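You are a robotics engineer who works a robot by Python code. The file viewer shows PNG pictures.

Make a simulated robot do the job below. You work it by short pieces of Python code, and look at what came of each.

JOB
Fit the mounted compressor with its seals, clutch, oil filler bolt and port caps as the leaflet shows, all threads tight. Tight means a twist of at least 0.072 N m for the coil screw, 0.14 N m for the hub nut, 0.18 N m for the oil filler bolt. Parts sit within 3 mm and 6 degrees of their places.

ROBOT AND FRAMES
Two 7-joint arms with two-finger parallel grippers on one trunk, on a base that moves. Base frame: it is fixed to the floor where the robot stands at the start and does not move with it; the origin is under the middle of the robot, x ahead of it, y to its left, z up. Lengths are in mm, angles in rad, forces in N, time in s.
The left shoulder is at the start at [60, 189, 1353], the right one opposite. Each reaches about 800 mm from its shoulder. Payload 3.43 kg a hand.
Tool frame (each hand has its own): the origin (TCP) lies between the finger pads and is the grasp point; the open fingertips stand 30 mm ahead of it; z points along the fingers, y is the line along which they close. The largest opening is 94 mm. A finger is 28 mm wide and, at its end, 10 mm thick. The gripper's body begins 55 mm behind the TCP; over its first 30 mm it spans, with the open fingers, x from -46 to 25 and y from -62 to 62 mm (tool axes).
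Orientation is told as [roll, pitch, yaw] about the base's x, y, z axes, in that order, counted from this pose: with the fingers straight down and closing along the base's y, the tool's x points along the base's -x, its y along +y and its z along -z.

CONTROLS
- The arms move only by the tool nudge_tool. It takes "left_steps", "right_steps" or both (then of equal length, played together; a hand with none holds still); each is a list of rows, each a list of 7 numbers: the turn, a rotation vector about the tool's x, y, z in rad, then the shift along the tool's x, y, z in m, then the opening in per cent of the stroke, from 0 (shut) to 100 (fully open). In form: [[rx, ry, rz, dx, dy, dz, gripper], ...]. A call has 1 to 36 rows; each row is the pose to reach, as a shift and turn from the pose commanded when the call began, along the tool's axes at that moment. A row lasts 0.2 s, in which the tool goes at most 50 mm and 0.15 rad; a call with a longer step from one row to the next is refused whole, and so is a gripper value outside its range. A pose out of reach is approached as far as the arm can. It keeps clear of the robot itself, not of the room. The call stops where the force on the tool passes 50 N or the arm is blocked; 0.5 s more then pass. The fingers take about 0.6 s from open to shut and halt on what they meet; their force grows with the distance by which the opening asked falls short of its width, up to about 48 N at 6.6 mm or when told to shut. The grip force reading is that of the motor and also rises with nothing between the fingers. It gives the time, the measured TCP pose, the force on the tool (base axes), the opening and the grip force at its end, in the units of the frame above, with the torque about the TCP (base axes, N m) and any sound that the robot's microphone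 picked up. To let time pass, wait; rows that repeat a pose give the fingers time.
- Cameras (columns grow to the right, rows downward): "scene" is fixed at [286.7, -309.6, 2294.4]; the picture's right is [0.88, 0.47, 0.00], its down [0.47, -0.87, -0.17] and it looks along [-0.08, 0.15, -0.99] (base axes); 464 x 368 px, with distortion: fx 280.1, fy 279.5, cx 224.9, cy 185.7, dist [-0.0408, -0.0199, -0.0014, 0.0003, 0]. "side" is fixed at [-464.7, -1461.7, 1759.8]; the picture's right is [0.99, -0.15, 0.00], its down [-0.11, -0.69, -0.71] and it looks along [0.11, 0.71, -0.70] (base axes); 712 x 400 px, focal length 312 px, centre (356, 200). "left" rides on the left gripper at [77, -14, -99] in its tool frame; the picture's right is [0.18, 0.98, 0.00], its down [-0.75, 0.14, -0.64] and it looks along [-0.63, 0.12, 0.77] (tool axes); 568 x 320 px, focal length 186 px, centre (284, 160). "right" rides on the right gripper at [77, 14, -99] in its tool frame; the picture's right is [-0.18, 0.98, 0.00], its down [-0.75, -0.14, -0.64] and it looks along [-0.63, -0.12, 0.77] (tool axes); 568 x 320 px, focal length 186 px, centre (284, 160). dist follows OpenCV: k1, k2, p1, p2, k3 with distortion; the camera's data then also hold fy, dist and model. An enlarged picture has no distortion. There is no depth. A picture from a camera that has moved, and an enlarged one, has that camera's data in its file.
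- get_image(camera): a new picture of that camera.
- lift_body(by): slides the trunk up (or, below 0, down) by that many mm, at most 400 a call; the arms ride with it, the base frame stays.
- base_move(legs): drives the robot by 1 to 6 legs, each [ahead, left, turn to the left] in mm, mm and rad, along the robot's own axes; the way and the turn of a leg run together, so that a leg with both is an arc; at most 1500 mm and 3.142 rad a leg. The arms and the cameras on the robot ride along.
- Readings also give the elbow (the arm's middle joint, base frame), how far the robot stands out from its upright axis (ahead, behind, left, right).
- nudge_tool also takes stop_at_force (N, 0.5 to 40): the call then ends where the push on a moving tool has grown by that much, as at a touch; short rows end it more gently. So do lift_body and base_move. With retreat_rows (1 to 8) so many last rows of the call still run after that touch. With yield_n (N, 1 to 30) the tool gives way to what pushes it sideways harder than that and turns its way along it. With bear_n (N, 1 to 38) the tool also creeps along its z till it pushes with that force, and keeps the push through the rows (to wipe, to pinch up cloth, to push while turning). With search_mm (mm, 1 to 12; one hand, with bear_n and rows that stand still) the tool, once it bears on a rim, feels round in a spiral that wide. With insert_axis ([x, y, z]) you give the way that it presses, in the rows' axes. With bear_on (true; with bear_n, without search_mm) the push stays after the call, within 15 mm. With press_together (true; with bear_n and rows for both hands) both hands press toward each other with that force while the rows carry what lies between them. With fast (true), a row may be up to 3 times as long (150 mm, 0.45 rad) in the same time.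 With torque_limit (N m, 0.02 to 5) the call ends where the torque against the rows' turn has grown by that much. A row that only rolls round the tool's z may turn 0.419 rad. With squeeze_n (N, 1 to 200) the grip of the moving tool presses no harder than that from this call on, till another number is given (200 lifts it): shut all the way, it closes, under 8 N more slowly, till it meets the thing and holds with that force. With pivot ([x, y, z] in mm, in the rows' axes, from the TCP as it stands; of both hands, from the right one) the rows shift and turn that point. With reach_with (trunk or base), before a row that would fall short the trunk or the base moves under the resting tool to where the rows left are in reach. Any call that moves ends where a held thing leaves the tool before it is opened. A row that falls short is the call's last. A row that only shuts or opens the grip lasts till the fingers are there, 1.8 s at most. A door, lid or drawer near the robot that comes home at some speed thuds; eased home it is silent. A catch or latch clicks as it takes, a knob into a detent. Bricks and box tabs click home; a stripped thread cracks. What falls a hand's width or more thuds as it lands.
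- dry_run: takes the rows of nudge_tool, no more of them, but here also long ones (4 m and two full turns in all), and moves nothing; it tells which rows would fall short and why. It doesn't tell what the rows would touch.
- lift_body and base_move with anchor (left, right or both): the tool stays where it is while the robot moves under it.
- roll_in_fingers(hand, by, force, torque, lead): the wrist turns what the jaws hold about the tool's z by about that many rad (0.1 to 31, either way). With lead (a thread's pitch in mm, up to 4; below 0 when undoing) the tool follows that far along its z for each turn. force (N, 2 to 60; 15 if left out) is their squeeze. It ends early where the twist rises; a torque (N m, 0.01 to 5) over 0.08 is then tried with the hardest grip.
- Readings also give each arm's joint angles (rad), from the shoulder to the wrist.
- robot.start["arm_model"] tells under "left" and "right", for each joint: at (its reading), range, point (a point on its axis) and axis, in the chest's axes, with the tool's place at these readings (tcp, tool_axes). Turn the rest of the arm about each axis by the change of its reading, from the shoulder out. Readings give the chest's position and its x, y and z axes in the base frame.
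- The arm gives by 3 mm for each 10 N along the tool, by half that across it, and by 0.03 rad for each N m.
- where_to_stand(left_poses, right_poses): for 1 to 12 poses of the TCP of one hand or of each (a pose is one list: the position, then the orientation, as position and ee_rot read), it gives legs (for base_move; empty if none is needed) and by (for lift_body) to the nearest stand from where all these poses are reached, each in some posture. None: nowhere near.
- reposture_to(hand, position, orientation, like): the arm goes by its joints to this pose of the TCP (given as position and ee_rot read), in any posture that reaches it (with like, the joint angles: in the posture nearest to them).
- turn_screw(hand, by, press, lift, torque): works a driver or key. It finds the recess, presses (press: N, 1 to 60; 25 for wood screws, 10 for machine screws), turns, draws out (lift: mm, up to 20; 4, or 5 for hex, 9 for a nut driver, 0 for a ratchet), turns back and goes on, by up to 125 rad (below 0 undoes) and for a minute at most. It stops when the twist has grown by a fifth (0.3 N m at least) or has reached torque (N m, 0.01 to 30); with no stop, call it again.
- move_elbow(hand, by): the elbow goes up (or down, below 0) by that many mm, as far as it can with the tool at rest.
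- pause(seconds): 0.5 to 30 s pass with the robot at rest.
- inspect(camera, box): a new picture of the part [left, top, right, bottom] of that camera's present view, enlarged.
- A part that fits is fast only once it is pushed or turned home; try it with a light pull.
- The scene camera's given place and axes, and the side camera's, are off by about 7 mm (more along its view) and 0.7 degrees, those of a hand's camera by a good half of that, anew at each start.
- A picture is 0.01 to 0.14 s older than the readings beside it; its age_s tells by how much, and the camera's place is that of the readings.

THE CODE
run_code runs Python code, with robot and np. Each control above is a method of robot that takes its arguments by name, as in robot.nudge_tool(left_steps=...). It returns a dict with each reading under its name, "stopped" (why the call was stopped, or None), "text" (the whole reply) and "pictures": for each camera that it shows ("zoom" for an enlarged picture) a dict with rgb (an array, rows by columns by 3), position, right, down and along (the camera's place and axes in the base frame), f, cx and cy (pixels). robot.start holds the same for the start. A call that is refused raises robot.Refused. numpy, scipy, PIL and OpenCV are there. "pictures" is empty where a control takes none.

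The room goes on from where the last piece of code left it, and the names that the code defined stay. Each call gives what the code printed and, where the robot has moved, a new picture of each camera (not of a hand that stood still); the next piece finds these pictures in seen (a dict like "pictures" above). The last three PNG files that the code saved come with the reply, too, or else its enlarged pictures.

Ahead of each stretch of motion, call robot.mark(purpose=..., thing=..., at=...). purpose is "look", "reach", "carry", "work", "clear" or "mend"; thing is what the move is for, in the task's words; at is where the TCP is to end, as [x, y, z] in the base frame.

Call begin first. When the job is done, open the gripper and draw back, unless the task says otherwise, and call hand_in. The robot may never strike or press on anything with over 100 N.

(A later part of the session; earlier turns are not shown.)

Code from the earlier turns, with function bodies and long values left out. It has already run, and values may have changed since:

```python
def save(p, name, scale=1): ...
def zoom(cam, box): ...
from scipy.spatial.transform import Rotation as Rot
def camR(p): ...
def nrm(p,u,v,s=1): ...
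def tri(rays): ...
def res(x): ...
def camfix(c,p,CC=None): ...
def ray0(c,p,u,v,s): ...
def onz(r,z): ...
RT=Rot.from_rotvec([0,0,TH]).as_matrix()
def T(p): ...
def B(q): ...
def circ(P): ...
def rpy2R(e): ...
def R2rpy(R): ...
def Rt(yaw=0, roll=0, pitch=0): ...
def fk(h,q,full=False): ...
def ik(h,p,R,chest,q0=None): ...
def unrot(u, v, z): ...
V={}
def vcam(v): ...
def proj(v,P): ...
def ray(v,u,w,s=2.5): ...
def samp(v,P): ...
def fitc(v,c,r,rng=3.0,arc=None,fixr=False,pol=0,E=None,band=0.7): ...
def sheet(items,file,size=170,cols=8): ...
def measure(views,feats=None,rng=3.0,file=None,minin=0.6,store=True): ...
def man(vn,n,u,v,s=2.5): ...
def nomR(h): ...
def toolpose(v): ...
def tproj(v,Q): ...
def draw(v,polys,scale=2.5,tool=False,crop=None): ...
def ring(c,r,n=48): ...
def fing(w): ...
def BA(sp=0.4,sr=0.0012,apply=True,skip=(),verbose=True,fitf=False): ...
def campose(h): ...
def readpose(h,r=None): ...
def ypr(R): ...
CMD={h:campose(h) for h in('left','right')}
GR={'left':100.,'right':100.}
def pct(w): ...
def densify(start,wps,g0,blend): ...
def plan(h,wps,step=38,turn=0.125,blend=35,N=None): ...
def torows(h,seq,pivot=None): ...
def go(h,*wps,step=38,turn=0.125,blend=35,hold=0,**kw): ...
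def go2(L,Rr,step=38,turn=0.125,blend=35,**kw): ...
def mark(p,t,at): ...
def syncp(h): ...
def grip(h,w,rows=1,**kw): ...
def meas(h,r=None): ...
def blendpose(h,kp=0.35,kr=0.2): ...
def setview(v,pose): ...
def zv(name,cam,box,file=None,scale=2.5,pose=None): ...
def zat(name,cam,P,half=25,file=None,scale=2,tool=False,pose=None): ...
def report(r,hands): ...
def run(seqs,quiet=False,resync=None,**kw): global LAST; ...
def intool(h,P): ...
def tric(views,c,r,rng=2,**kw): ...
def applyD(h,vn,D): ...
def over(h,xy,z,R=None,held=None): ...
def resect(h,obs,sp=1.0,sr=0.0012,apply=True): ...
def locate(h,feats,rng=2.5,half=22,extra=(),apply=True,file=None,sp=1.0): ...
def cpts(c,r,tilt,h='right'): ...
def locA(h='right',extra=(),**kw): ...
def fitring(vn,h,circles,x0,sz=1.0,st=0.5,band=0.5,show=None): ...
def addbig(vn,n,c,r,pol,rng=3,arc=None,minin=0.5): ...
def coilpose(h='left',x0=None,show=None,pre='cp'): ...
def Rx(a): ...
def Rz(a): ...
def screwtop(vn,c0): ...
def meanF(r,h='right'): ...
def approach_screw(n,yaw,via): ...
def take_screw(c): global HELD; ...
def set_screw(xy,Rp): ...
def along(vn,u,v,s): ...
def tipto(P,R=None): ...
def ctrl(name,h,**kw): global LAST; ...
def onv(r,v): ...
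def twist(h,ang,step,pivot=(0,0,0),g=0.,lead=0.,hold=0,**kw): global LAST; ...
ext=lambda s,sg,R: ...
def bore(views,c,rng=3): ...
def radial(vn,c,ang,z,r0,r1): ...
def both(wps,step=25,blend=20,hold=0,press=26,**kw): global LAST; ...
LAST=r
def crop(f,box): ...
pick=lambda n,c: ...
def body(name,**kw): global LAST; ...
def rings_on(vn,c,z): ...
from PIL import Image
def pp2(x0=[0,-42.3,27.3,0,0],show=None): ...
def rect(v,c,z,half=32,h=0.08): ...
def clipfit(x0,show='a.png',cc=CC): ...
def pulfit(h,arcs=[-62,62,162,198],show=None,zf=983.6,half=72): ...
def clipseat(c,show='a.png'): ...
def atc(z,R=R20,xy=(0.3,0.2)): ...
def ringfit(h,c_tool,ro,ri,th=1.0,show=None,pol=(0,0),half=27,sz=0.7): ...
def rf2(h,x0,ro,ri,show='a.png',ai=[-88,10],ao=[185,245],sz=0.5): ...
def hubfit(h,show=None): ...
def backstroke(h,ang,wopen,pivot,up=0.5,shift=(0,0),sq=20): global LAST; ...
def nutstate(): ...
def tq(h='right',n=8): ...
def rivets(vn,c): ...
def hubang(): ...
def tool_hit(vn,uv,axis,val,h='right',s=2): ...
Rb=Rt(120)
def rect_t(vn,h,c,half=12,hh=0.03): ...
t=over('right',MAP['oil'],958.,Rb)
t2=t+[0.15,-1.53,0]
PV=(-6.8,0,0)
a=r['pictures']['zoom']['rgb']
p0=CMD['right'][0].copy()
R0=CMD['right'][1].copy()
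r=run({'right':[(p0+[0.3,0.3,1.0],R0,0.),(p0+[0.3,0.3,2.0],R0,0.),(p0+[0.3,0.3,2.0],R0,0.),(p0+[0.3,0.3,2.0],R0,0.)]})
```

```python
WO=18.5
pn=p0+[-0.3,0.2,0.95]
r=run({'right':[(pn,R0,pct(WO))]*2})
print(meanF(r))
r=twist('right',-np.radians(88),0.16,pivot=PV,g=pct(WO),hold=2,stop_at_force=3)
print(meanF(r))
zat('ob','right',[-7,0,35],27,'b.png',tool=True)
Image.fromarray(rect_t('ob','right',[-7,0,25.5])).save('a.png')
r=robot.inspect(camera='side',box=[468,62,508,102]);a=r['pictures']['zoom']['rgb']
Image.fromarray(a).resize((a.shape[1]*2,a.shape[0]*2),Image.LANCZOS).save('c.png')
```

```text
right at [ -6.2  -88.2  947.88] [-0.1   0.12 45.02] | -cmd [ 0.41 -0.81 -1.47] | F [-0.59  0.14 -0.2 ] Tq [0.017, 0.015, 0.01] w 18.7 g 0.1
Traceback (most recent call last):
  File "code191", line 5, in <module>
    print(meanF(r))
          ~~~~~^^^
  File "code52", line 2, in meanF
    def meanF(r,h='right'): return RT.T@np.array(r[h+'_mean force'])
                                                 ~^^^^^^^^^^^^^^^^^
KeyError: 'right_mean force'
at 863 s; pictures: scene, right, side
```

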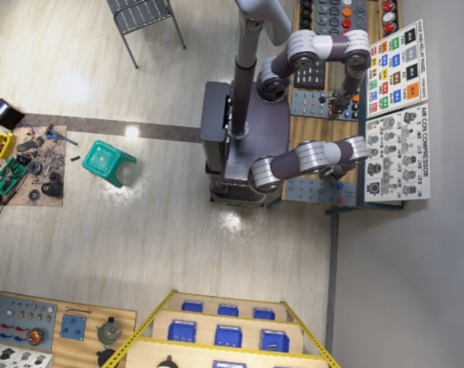

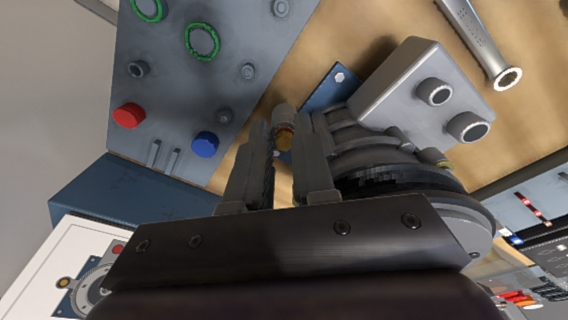

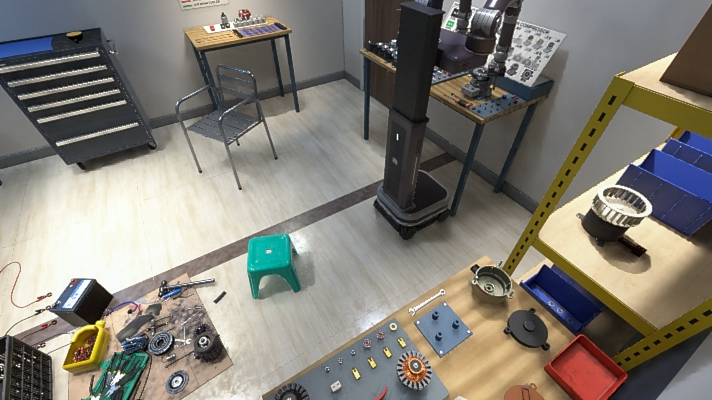

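```python
zat('ob','right',[-7,0,35],27,'c.png',tool=True)
r=twist('right',-np.radians(88),0.16,pivot=PV,g=pct(WO),hold=1,stop_at_force=3)
zat('ob','right',[-7,0,35],27,'b.png',tool=True)
Image.fromarray(rect_t('ob','right',[-7,0,25.5])).save('a.png')
```

```text
right at [  3.6  -88.87 948.5 ] [  0.27   0.18 133.03] | -cmd [0. 0. 0.] | F [ 0.34 -0.47  0.5 ] Tq [-0.009, 0.004, 0.01] w 18.7 g 0.1
turned deg -88.02 dz 0.62 t 865.2
at 865 s; pictures: scene, right, side, c.png, b.png, a.png
```

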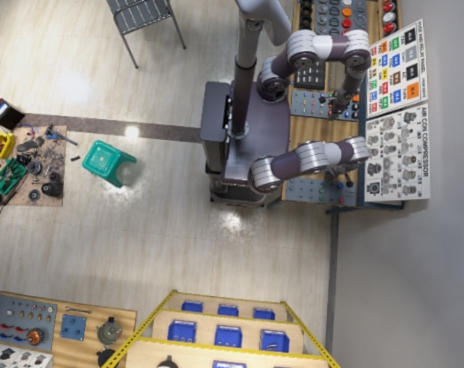

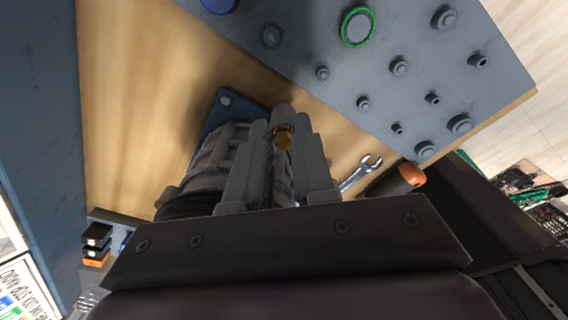

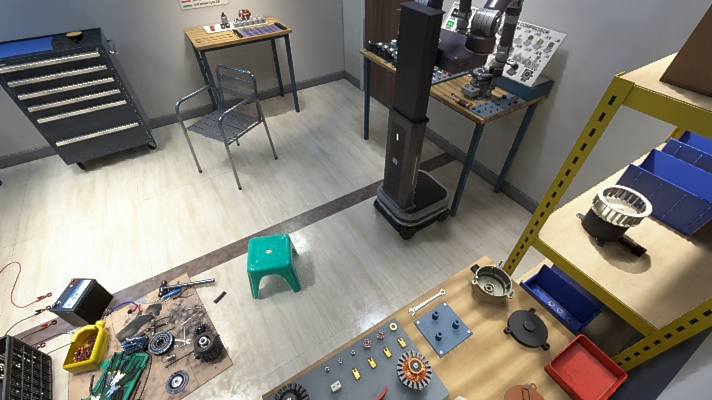

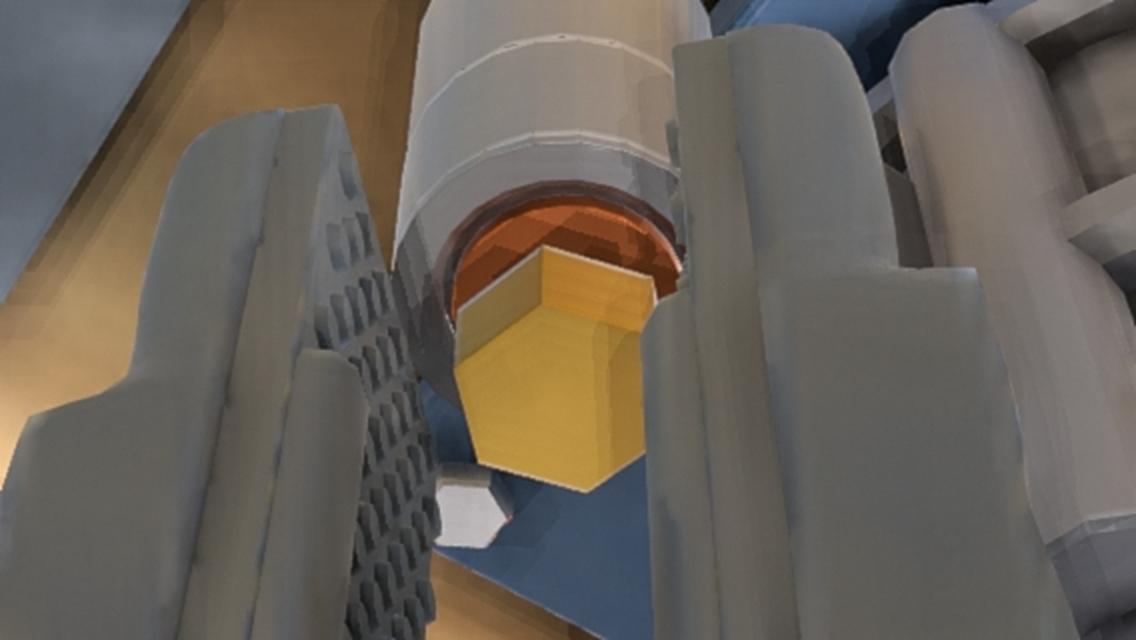

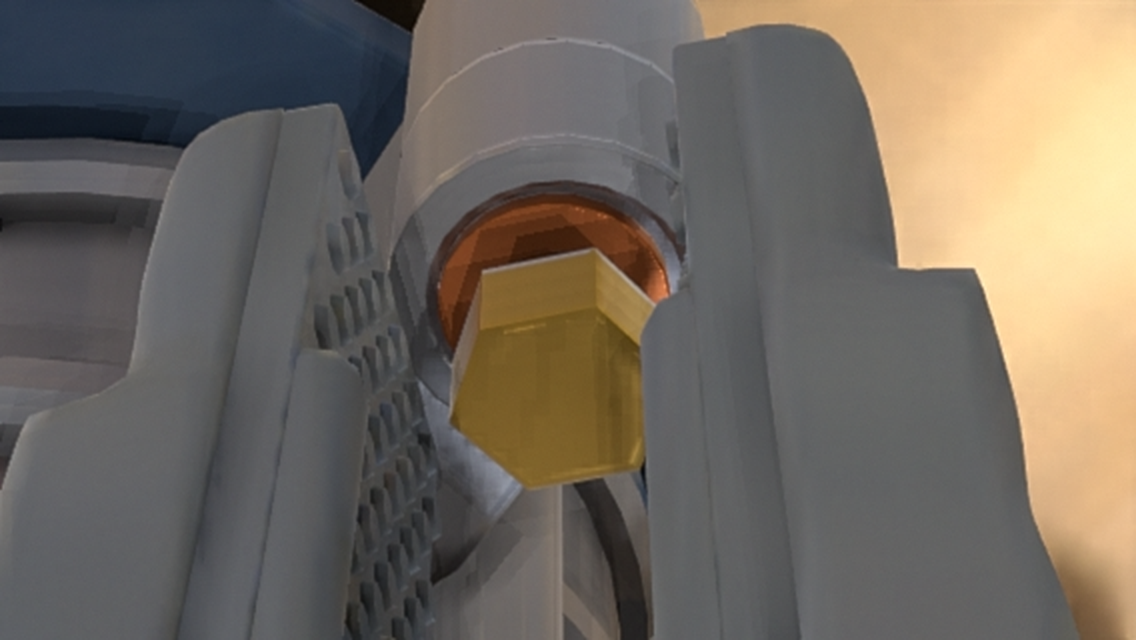

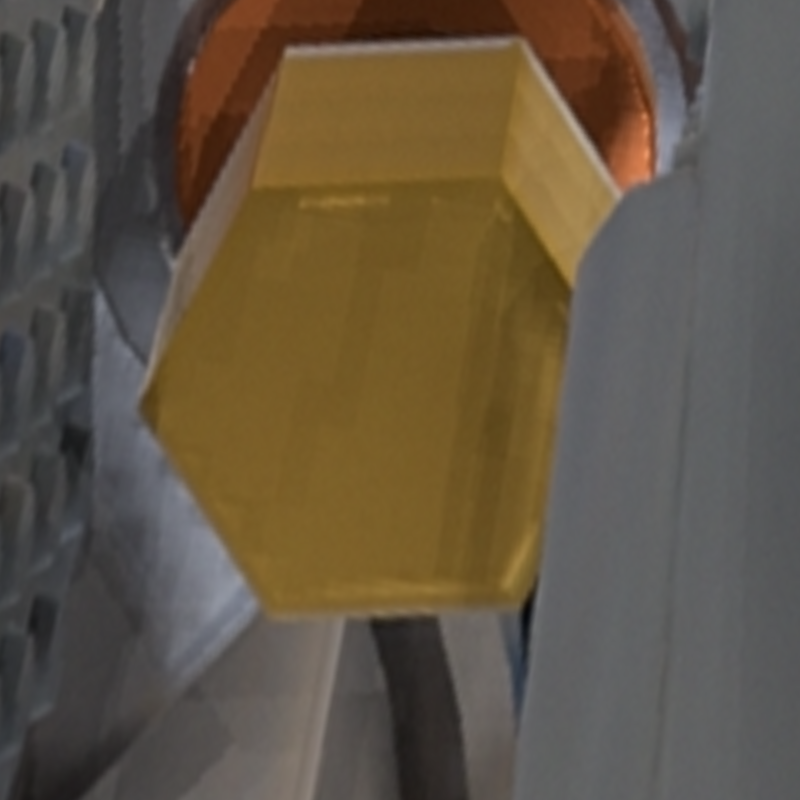

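```python
def strokes(n,ang=np.radians(88),lead=1.25,tl=0.12,sq=200,shift=(0,0,0),back_last=True):
    global LAST
    h='right';g=pct(WO);rows=[];z=0.;dz=lead*ang/2/np.pi;m=int(np.ceil(ang/0.4))
    sx,sy,sz=np.array(shift)/1000
    for k in range(n):
        rows.append([0,0,0,sx,sy,sz+z/1000,0.] if (k or not np.any(shift)) else [0,0,0,sx,sy,sz,g])
        if k==0 and np.any(shift): rows.append([0,0,0,sx,sy,sz,0.])
        for i in range(1,m+1): rows.append([0,0,ang*i/m,sx,sy,sz+(z+dz*i/m)/1000,0.])
        z+=dz;rows.append(list(rows[-1]))
        if k<n-1 or back_last:
            rows.append([0,0,ang,sx,sy,sz+z/1000,g])
            for i in range(1,m+1): rows.append([0,0,ang*(1-i/m),sx,sy,sz+z/1000,g])
            rows.append(list(rows[-1]))
    r=robot.nudge_tool(right_steps=[[float(a) for a in q] for q in rows],pivot=[float(a) for a in PV],torque_limit=tl,squeeze_n=sq);LAST=r;GR[h]=rows[-1][6];CMD[h]=meas(h);report(r,[h]);print('rows',len(rows),'t',r['time']);return r
r=strokes(2,back_last=False)
zat('ob','right',[-7,0,35],27,'b.png',tool=True)
Image.fromarray(rect_t('ob','right',[-7,0,25.5])).save('a.png')
```

```text
Traceback (most recent call last):
  File "code193", line 16, in <module>
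    r=strokes(2,back_last=False)
  File "code193", line 15, in strokes
    r=robot.nudge_tool(right_steps=[[float(a) for a in q] for q in rows],pivot=[float(a) for a in PV],torque_limit=tl,squeeze_n=sq);LAST=r;GR[h]=rows[-1][6];CMD[h]=meas(h);report(r,[h]);print('rows',len(rows),'t',r['time']);return r
Refused: row 2 steps farther than a row can; nothing moved
at 865 s; pictures: scene, side
```

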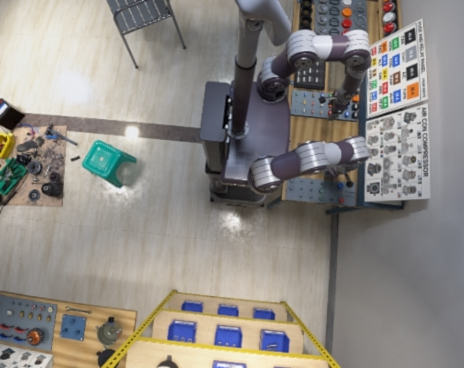

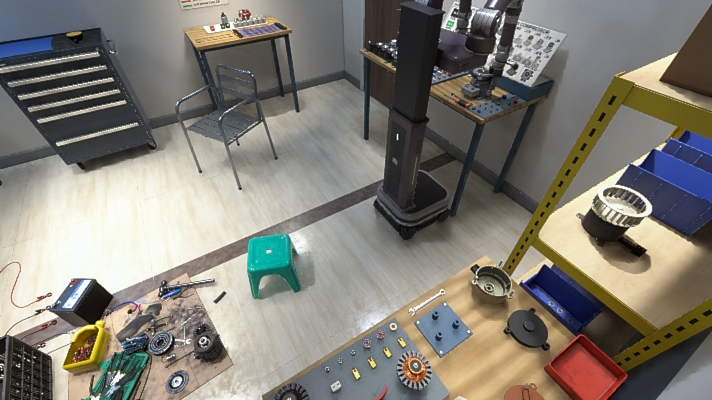

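```python
def strokes(n,m=6,ang=np.radians(88),lead=1.25,tl=0.12,sq=200,shift=(0,0,0),back_last=True,mb=None):
    global LAST
    h='right';g=pct(WO);rows=[];z=0.;dz=lead*ang/2/np.pi;mb=mb or m
    sx,sy,sz=np.array(shift)/1000
    for k in range(n):
        if k==0 and np.any(shift): rows.append([0,0,0,sx,sy,sz,g])
        rows.append([0,0,0,sx,sy,sz+z/1000,0.])
        for i in range(1,m+1): rows.append([0,0,ang*i/m,sx,sy,sz+(z+dz*i/m)/1000,0.])
        z+=dz;rows.append(list(rows[-1]))
        if k<n-1 or back_last:
            rows.append([0,0,ang,sx,sy,sz+z/1000,g])
            for i in range(1,mb+1): rows.append([0,0,ang*(1-i/mb),sx,sy,sz+z/1000,g])
            rows.append(list(rows[-1]))
    r=robot.nudge_tool(right_steps=[[float(a) for a in q] for q in rows],pivot=[float(a) for a in PV],torque_limit=tl,squeeze_n=sq);LAST=r;GR[h]=rows[-1][6];CMD[h]=meas(h);report(r,[h]);print('rows',len(rows),'t',r['time']);return r
for m in [5,6,7,8]:
    try:
        r=strokes(2,m=m,back_last=False);MM=m;print('m',m);break
    except robot.Refused as e: print(m,e)
zat('ob','right',[-7,0,35],27,'b.png',tool=True)
Image.fromarray(rect_t('ob','right',[-7,0,25.5])).save('a.png')
```

```text
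5 row 2 steps farther than a row can; nothing moved
right at [ -5.32 -87.74 946.46] [ 0.02  0.14 45.06] | -cmd [0. 0. 0.] | F [0.88 2.34 0.7 ] Tq [0.068, -0.018, 0.02] w 13.2 g 48.1
rows 24 t 871.2
m 6
at 871 s; pictures: scene, right, side, b.png, a.png
```

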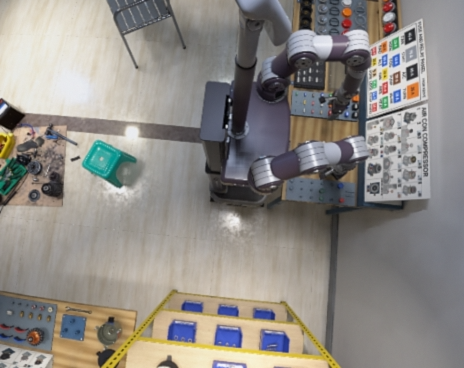

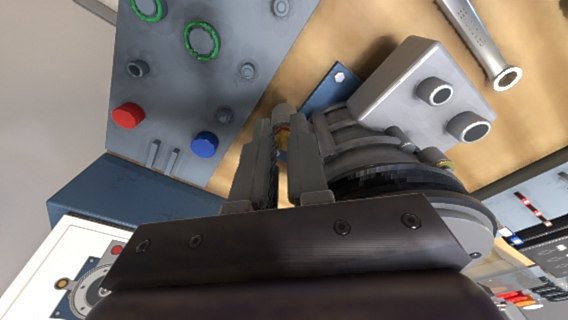

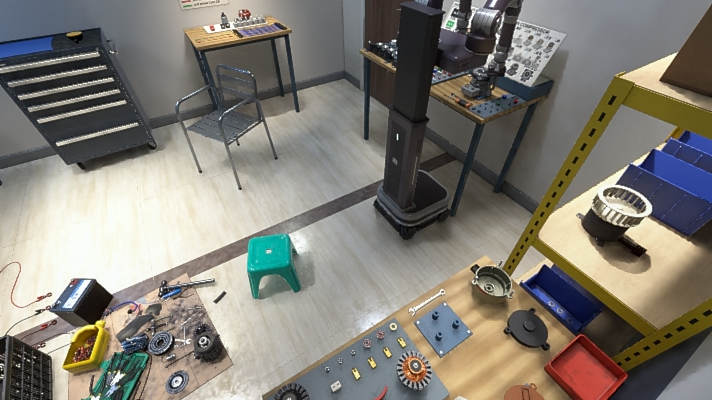

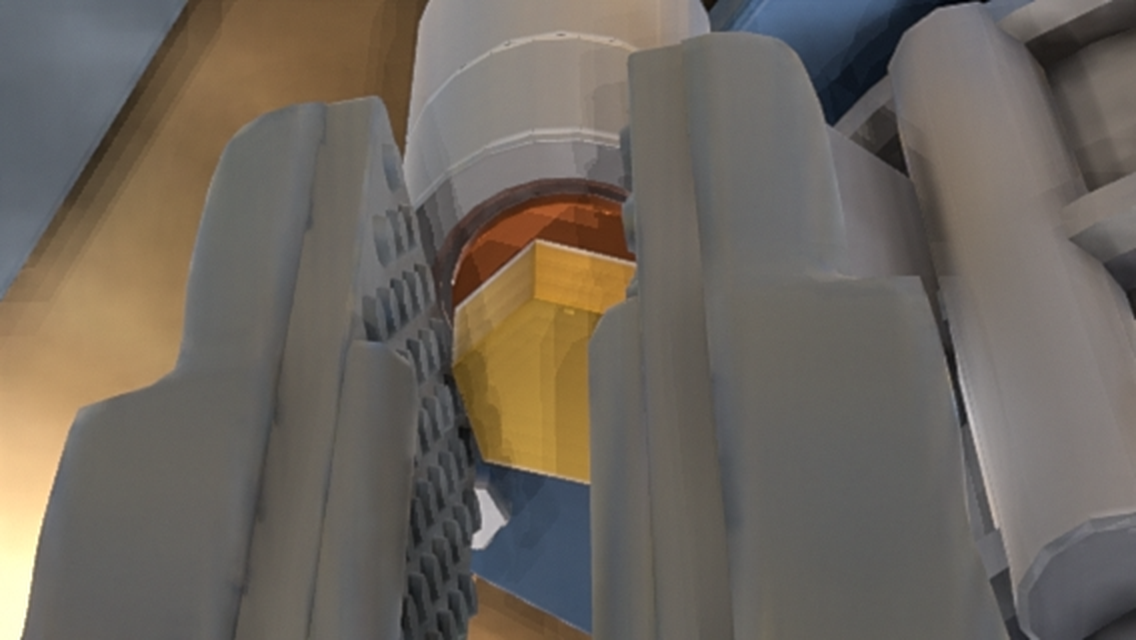

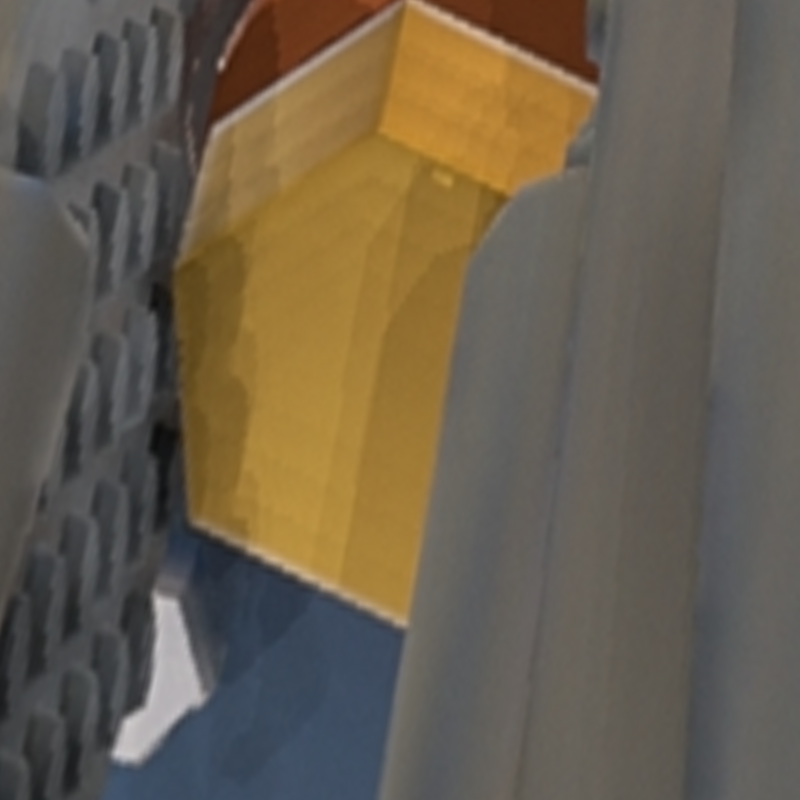

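```python
def strokes2(n,m=6,ang=np.radians(88),lead=1.25,tl=0.12,sq=200,dz0=0.):
    """from the end of a stroke: open, back, shut, turn"""
    global LAST
    h='right';g=pct(WO);rows=[];z=0.;dz=lead*ang/2/np.pi
    for k in range(n):
        rows.append([0,0,0,0,0,z/1000,g])
        for i in range(1,m+1): rows.append([0,0,-ang*i/m,0,0,(z+(dz0*i/m if k==0 else 0))/1000,g])
        if k==0: z+=dz0
        rows.append(list(rows[-1]));rows.append([0,0,-ang,0,0,z/1000,0.])
        for i in range(1,m+1): rows.append([0,0,-ang*(1-i/m),0,0,(z+dz*i/m)/1000,0.])
        z+=dz;rows.append(list(rows[-1]))
    r=robot.nudge_tool(right_steps=[[float(a) for a in q] for q in rows],pivot=[float(a) for a in PV],torque_limit=tl,squeeze_n=sq);LAST=r;GR[h]=0.;CMD[h]=meas(h);report(r,[h]);return r
ims=[]
for k in range(4):
    r=strokes2(2)
    zat('ob','right',[-7,0,35],27,tool=True);ims.append(V['ob']['rgb'][50:270,190:370])
    if r['stopped']: break
Image.fromarray(np.hstack(ims)).resize((len(ims)*360,440),Image.LANCZOS).save('a.png')
```

```text
right at [ -5.99 -87.53 946.3 ] [ 0.06  0.18 44.89] | -cmd [0. 0. 0.] | F [0.34 1.81 0.1 ] Tq [0.032, -0.003, 0.03] w 13.1 g 47.8
right at [ -5.1  -87.39 946.56] [-0.08  0.33 44.83] | -cmd [0. 0. 0.] | F [ 0.92 -1.15  3.  ] Tq [0.011, -0.026, 0.01] w 12.6 g 47.9
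right at [ -5.08 -88.2  946.21] [-0.05  0.36 44.99] | -cmd [0. 0. 0.] | F [0.1 0.5 2.7] Tq [0.022, 0.001, -0.01] w 12.6 g 48.4
right at [ -5.34 -87.75 944.34] [ 0.    0.27 44.89] | -cmd [0. 0. 0.] | F [-0.84  0.57  0.5 ] Tq [0.007, -0.035, -0.03] w 13.5 g 47.9
at 903 s; pictures: scene, side, a.png
```

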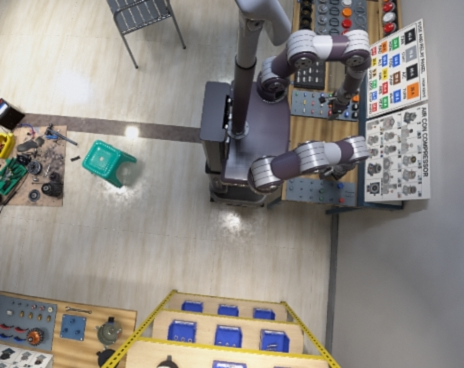

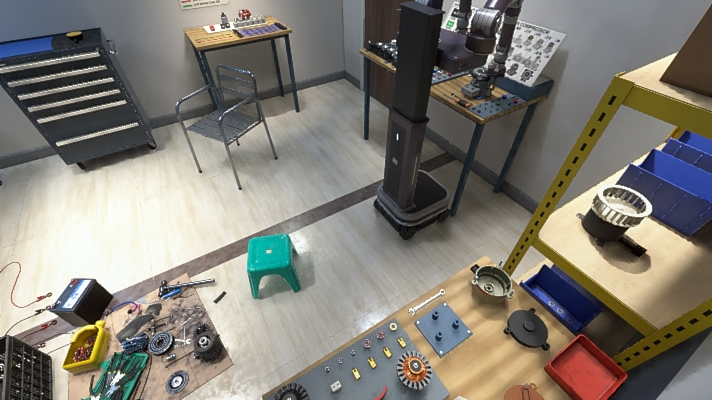

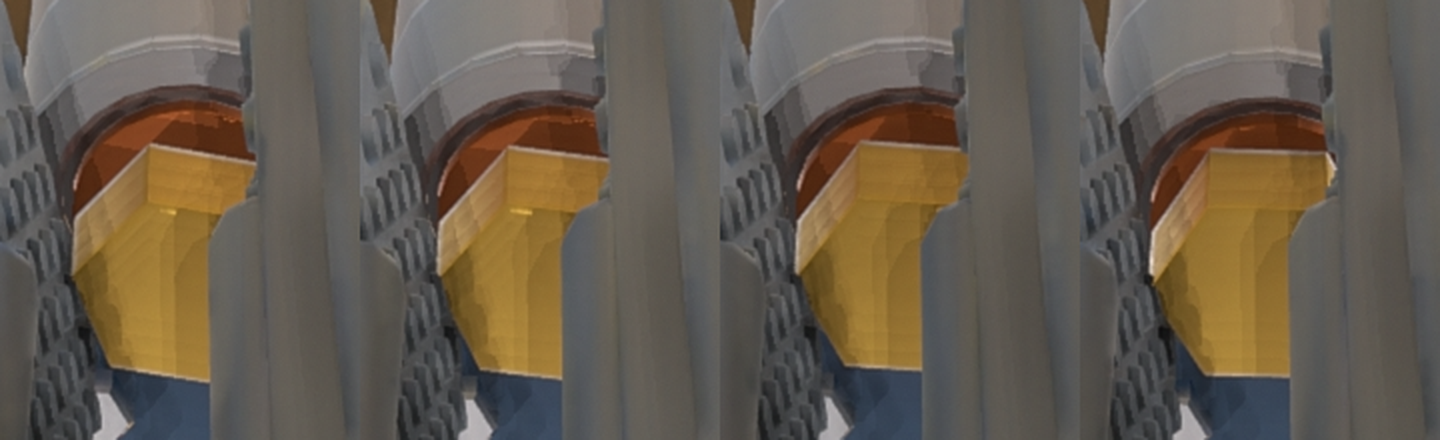

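```python
ims=[]
for k in range(3):
    r=strokes2(2,tl=0.1)
    zat('ob','right',[-7,0,35],27,tool=True);ims.append(V['ob']['rgb'][50:270,190:370])
    if r['stopped']: break
Image.fromarray(np.hstack(ims)).resize((len(ims)*360,440),Image.LANCZOS).save('a.png')
r=robot.inspect(camera='side',box=[480,78,500,98]);a=r['pictures']['zoom']['rgb']
Image.fromarray(a).resize((a.shape[1]*2,a.shape[0]*2),Image.LANCZOS).save('c.png')
```

```text
right at [ -6.19 -88.05 944.86] [-0.19  0.11 44.82] | -cmd [0. 0. 0.] | F [-1.46 -0.36  2.3 ] Tq [0.029, -0.034, 0.02] w 13.5 g 48.5
right at [ -6.17 -87.62 943.5 ] [-0.23  0.29 44.97] | -cmd [0. 0. 0.] | F [-1.27 -1.2  -0.5 ] Tq [-0.058, -0.008, -0.03] w 13.5 g 47.7
right at [ -0.84 -90.08 944.12] [ 0.18 -0.03 90.92] | -cmd [0. 0. 0.] | F [ 0.64  1.25 -0.5 ] Tq [0.076, 0.0, -0.05] w 13.5 g 48.3
NOTE stopped in row 30 (right hand): the torque grew by the amount asked; the commanded pose is now the measured one ['stopped in row 30 (right hand): the torque grew by the amount asked; the commanded pose is now the measured one']
at 926 s; pictures: scene, right, side, a.png, c.png
```

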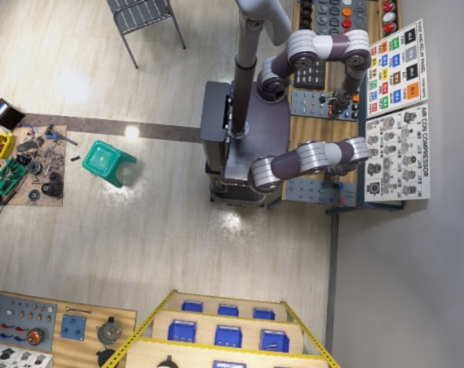

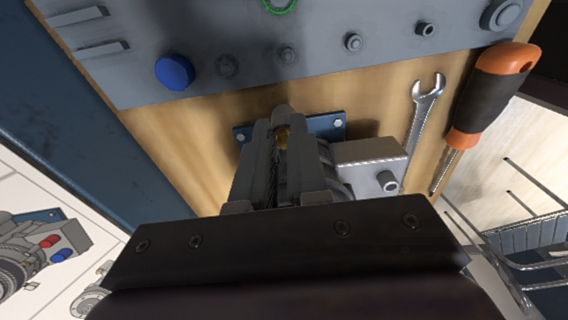

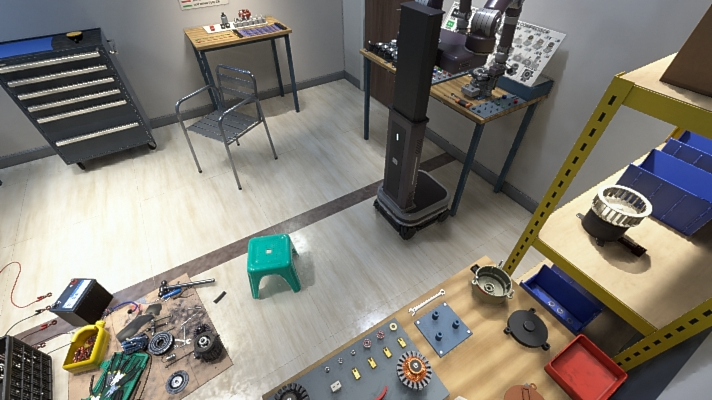

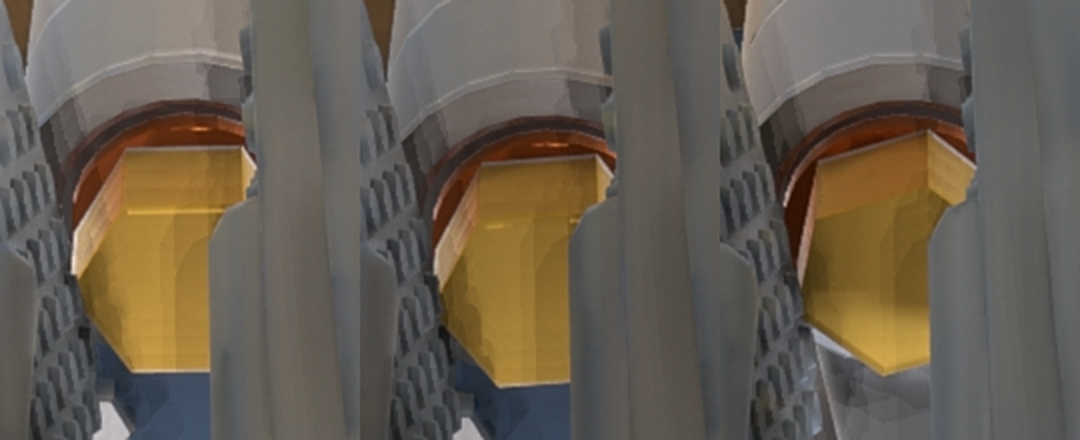

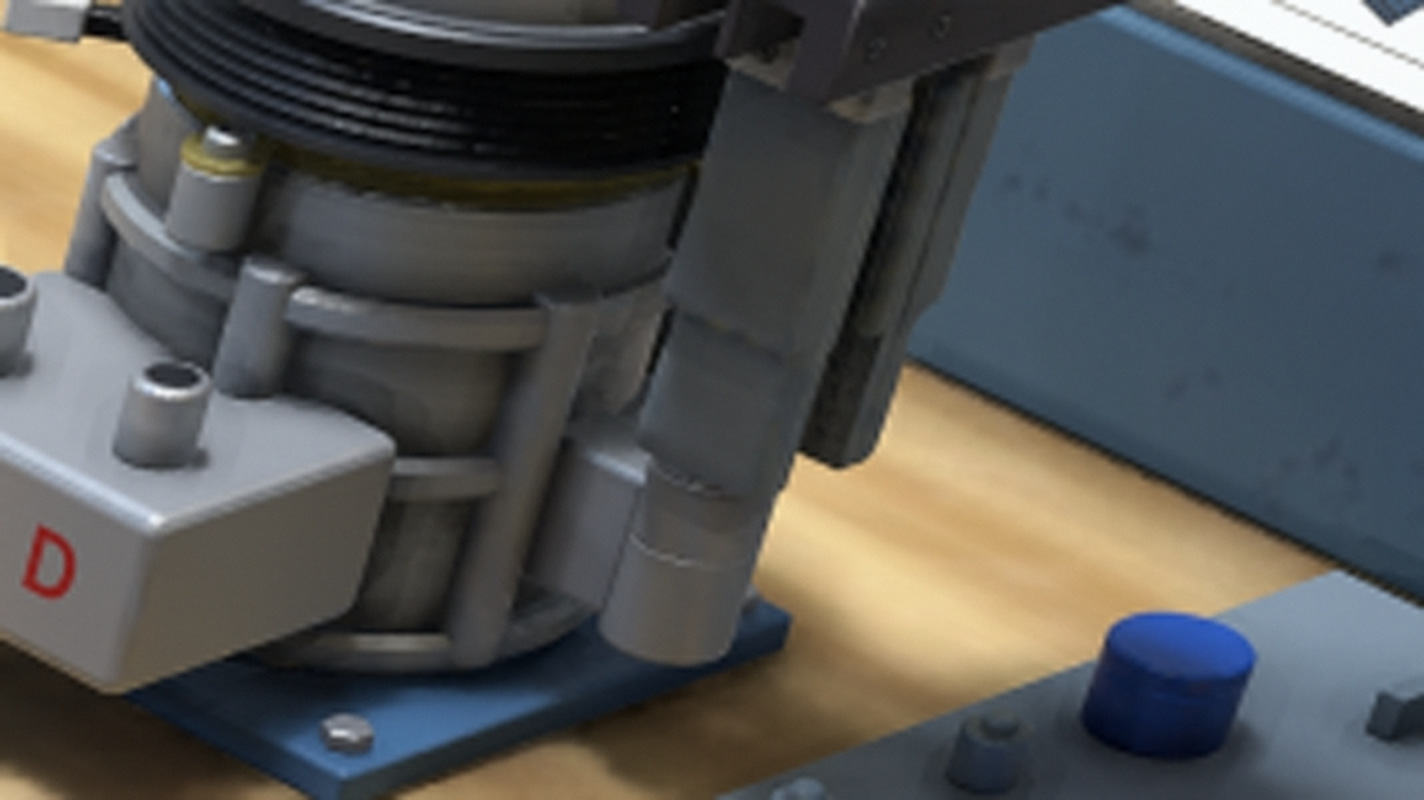

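```python
ims=[]
for k in range(5):
    r=twist('right',0.14,0.047,pivot=PV,g=0.,hold=2,lead=1.25)
    tz=r['right_torque'][2];F=RT.T@np.array(r['right_ft_force']);d=CMD['right'][1]@np.array(PV)
    tb=tz-(d[0]*F[1]-d[1]*F[0])/1000;print(k,tz,round(tb,3))
    zat('ob','right',[-7,0,35],27,tool=True);ims.append(V['ob']['rgb'][50:270,190:370])
    if tb>=0.27 or 'heard' in r['text']: break
Image.fromarray(np.hstack(ims)).resize((len(ims)*300,366),Image.LANCZOS).save('a.png')
print(robot.pause(seconds=0.5)['right_torque'])
```

```text
right at [ -1.59 -89.6  944.36] [ 0.18  0.08 83.21] | -cmd [0. 0. 0.] | F [ 0.11  1.04 -0.4 ] Tq [0.05, -0.086, 0.09] w 13.5 g 48.0
turned deg 7.71 dz 0.24 t 927.5
0 0.09 0.09
right at [ -3.13 -88.64 944.14] [ 0.11  0.26 75.16] | -cmd [0. 0. 0.] | F [ 2.29 -1.52 -1.2 ] Tq [-0.002, -0.108, 0.11] w 13.5 g 48.2
turned deg 8.05 dz -0.22 t 928.6
1 0.11 0.128
right at [ -3.78 -89.19 944.11] [-0.03  0.32 67.21] | -cmd [0. 0. 0.] | F [ 1.8   0.65 -0.7 ] Tq [0.028, -0.012, 0.11] w 12.7 g 47.3
turned deg 7.95 dz -0.03 t 929.7
2 0.11 0.12
right at [ -4.23 -87.8  943.82] [-0.04  0.37 59.38] | -cmd [0. 0. 0.] | F [ 3.61 -0.45 -1.1 ] Tq [-0.006, -0.041, 0.05] w 13.6 g 48.6
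turned deg 7.83 dz -0.29 t 930.8
3 0.05 0.073
right at [ -4.7  -87.62 943.67] [ 0.04  0.22 51.49] | -cmd [0. 0. 0.] | F [-0.39 -0.92  0.1 ] Tq [0.032, 0.127, 0.11] w 13.5 g 48.1
turned deg 7.89 dz -0.15 t 931.9
4 0.11 0.112
[0.0, -0.05, 0.11]
at 932 s; pictures: scene, right, side, a.png
```

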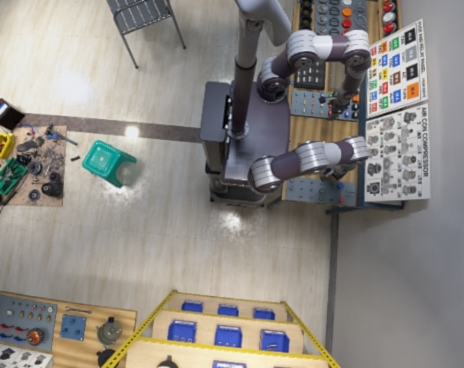

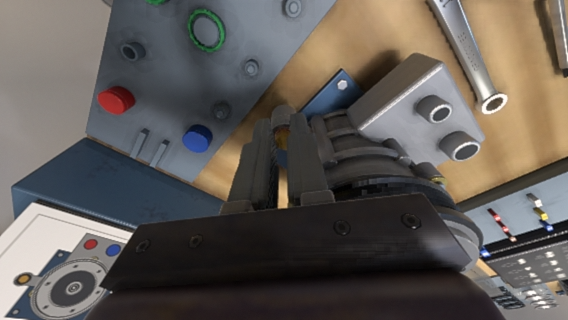

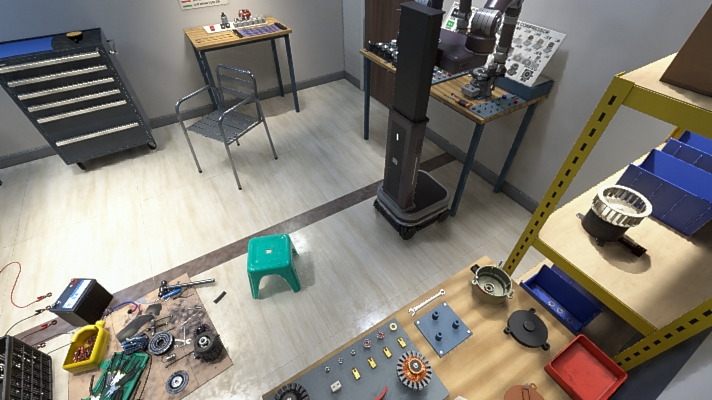

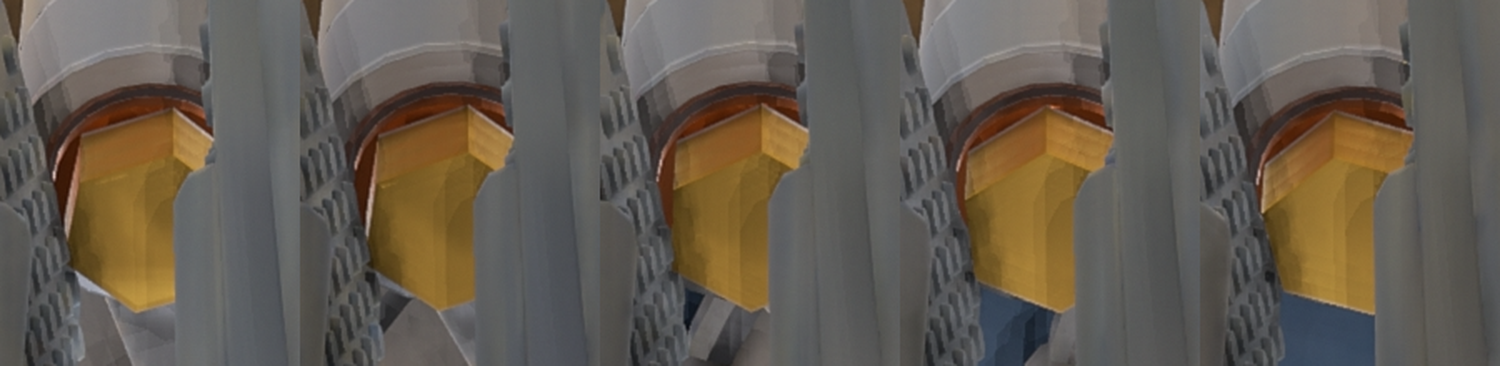

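```python
mark('mend','oil filler bolt',CMD['right'][0]+[4,2,-1])
ang=np.radians(63.5);m=5;g=pct(WO)
rows=[[0,0,0,0,0,0,g]]
Rend=Rot.from_rotvec([0,0,-ang]).as_matrix();sh=Rend@np.array([-4.,0,0])+[0,0,1.0]
for i in range(1,10): rows.append([0,0,-ang*i/9,*(sh*i/9/1000),g])
rows+=[rows[-1]]
r=robot.nudge_tool(right_steps=[[float(a) for a in q] for q in rows],pivot=[float(a) for a in PV],stop_at_force=5);LAST=r;GR['right']=g;CMD['right']=meas('right');report(r,['right'])
PV=(-2.8,0,0)
zat('ob','right',[-3,0,30],27,'b.png',tool=True)
Image.fromarray(rect_t('ob','right',[-3,0,25])).save('a.png')
```

```text
right at [ -0.05 -85.51 943.94] [  0.15   0.03 114.71] | -cmd [0. 0. 0.] | F [-0.52 -0.97 -0.1 ] Tq [0.012, 0.028, 0.01] w 18.3 g 0.0
at 935 s; pictures: scene, right, side, b.png, a.png
```

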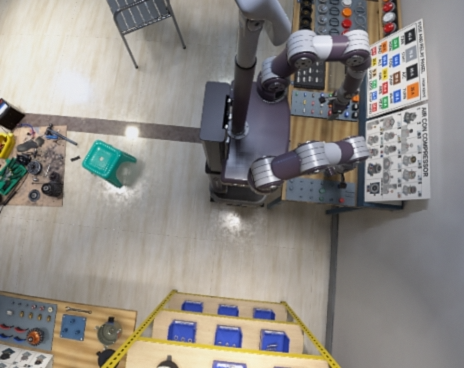

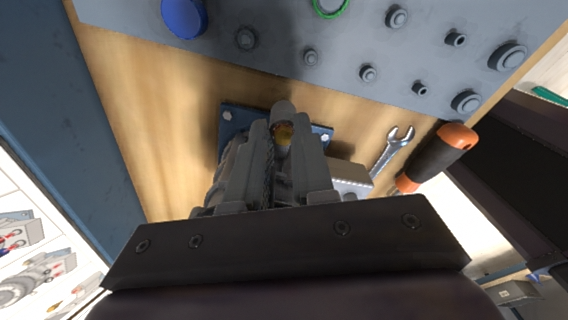

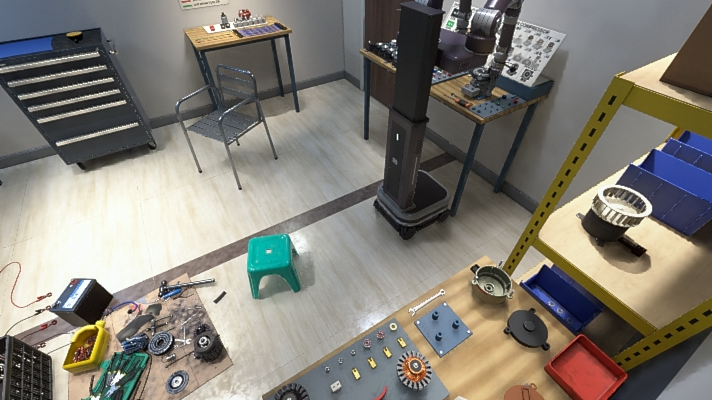

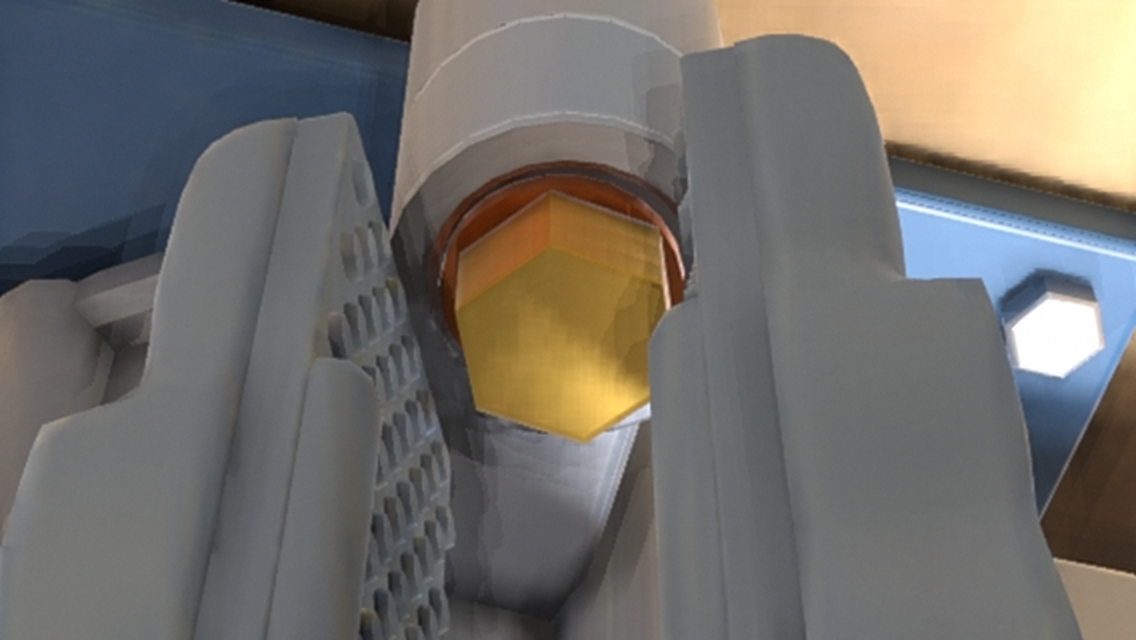

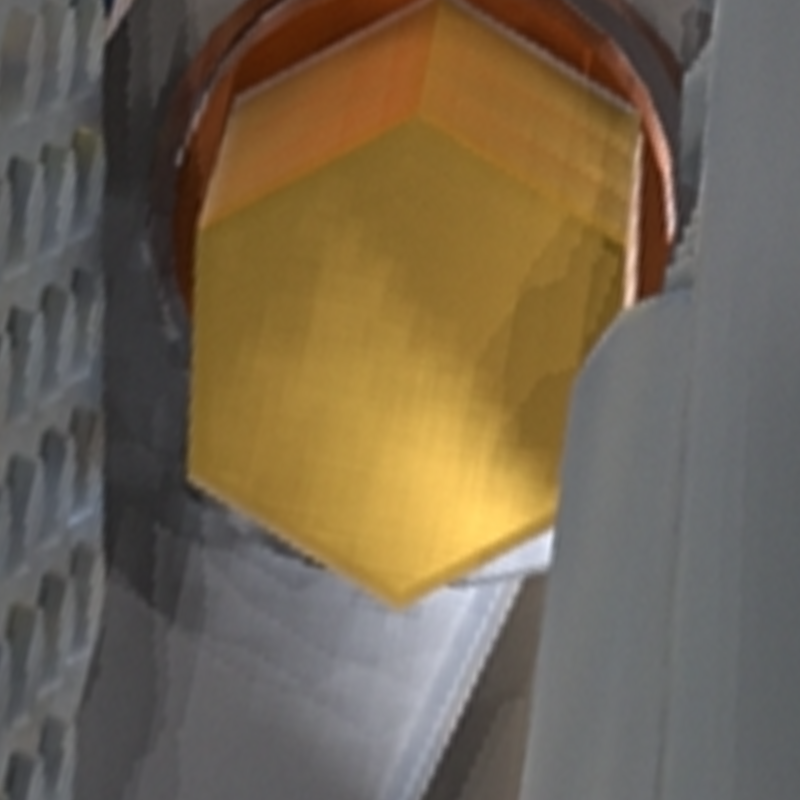

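```python
p1=CMD['right'][0]+[0,0,-1.4];R1=CMD['right'][1]
r=run({'right':[(p1,R1,pct(WO))]*2+[(p1,R1,0.)]*2},squeeze_n=200)
zat('ob','right',[-3,0,30],27,tool=True);i0=rect_t('ob','right',[-3,0,25])
mark('work','oil filler bolt',CMD['right'][0])
r=twist('right',np.radians(24),0.06,pivot=PV,g=0.,torque_limit=0.25,hold=1)
zat('ob','right',[-3,0,30],27,tool=True);i1=rect_t('ob','right',[-3,0,25])
Image.fromarray(np.hstack([i0,i1])).save('a.png')
```

```text
right at [  0.25 -85.88 941.75] [  0.1    0.02 114.51] | -cmd [ 0.3  -0.37 -0.79] | F [0.74 1.75 3.4 ] Tq [0.066, -0.05, -0.02] w 13.1 g 48.0
right at [ -1.36 -86.27 941.29] [ 0.1   0.33 90.99] | -cmd [0. 0. 0.] | F [-1.43 -1.57  1.4 ] Tq [0.007, -0.035, 0.08] w 13.2 g 48.1
turned deg 23.51 dz -0.46 t 939.5
at 940 s; pictures: scene, right, side, a.png
```

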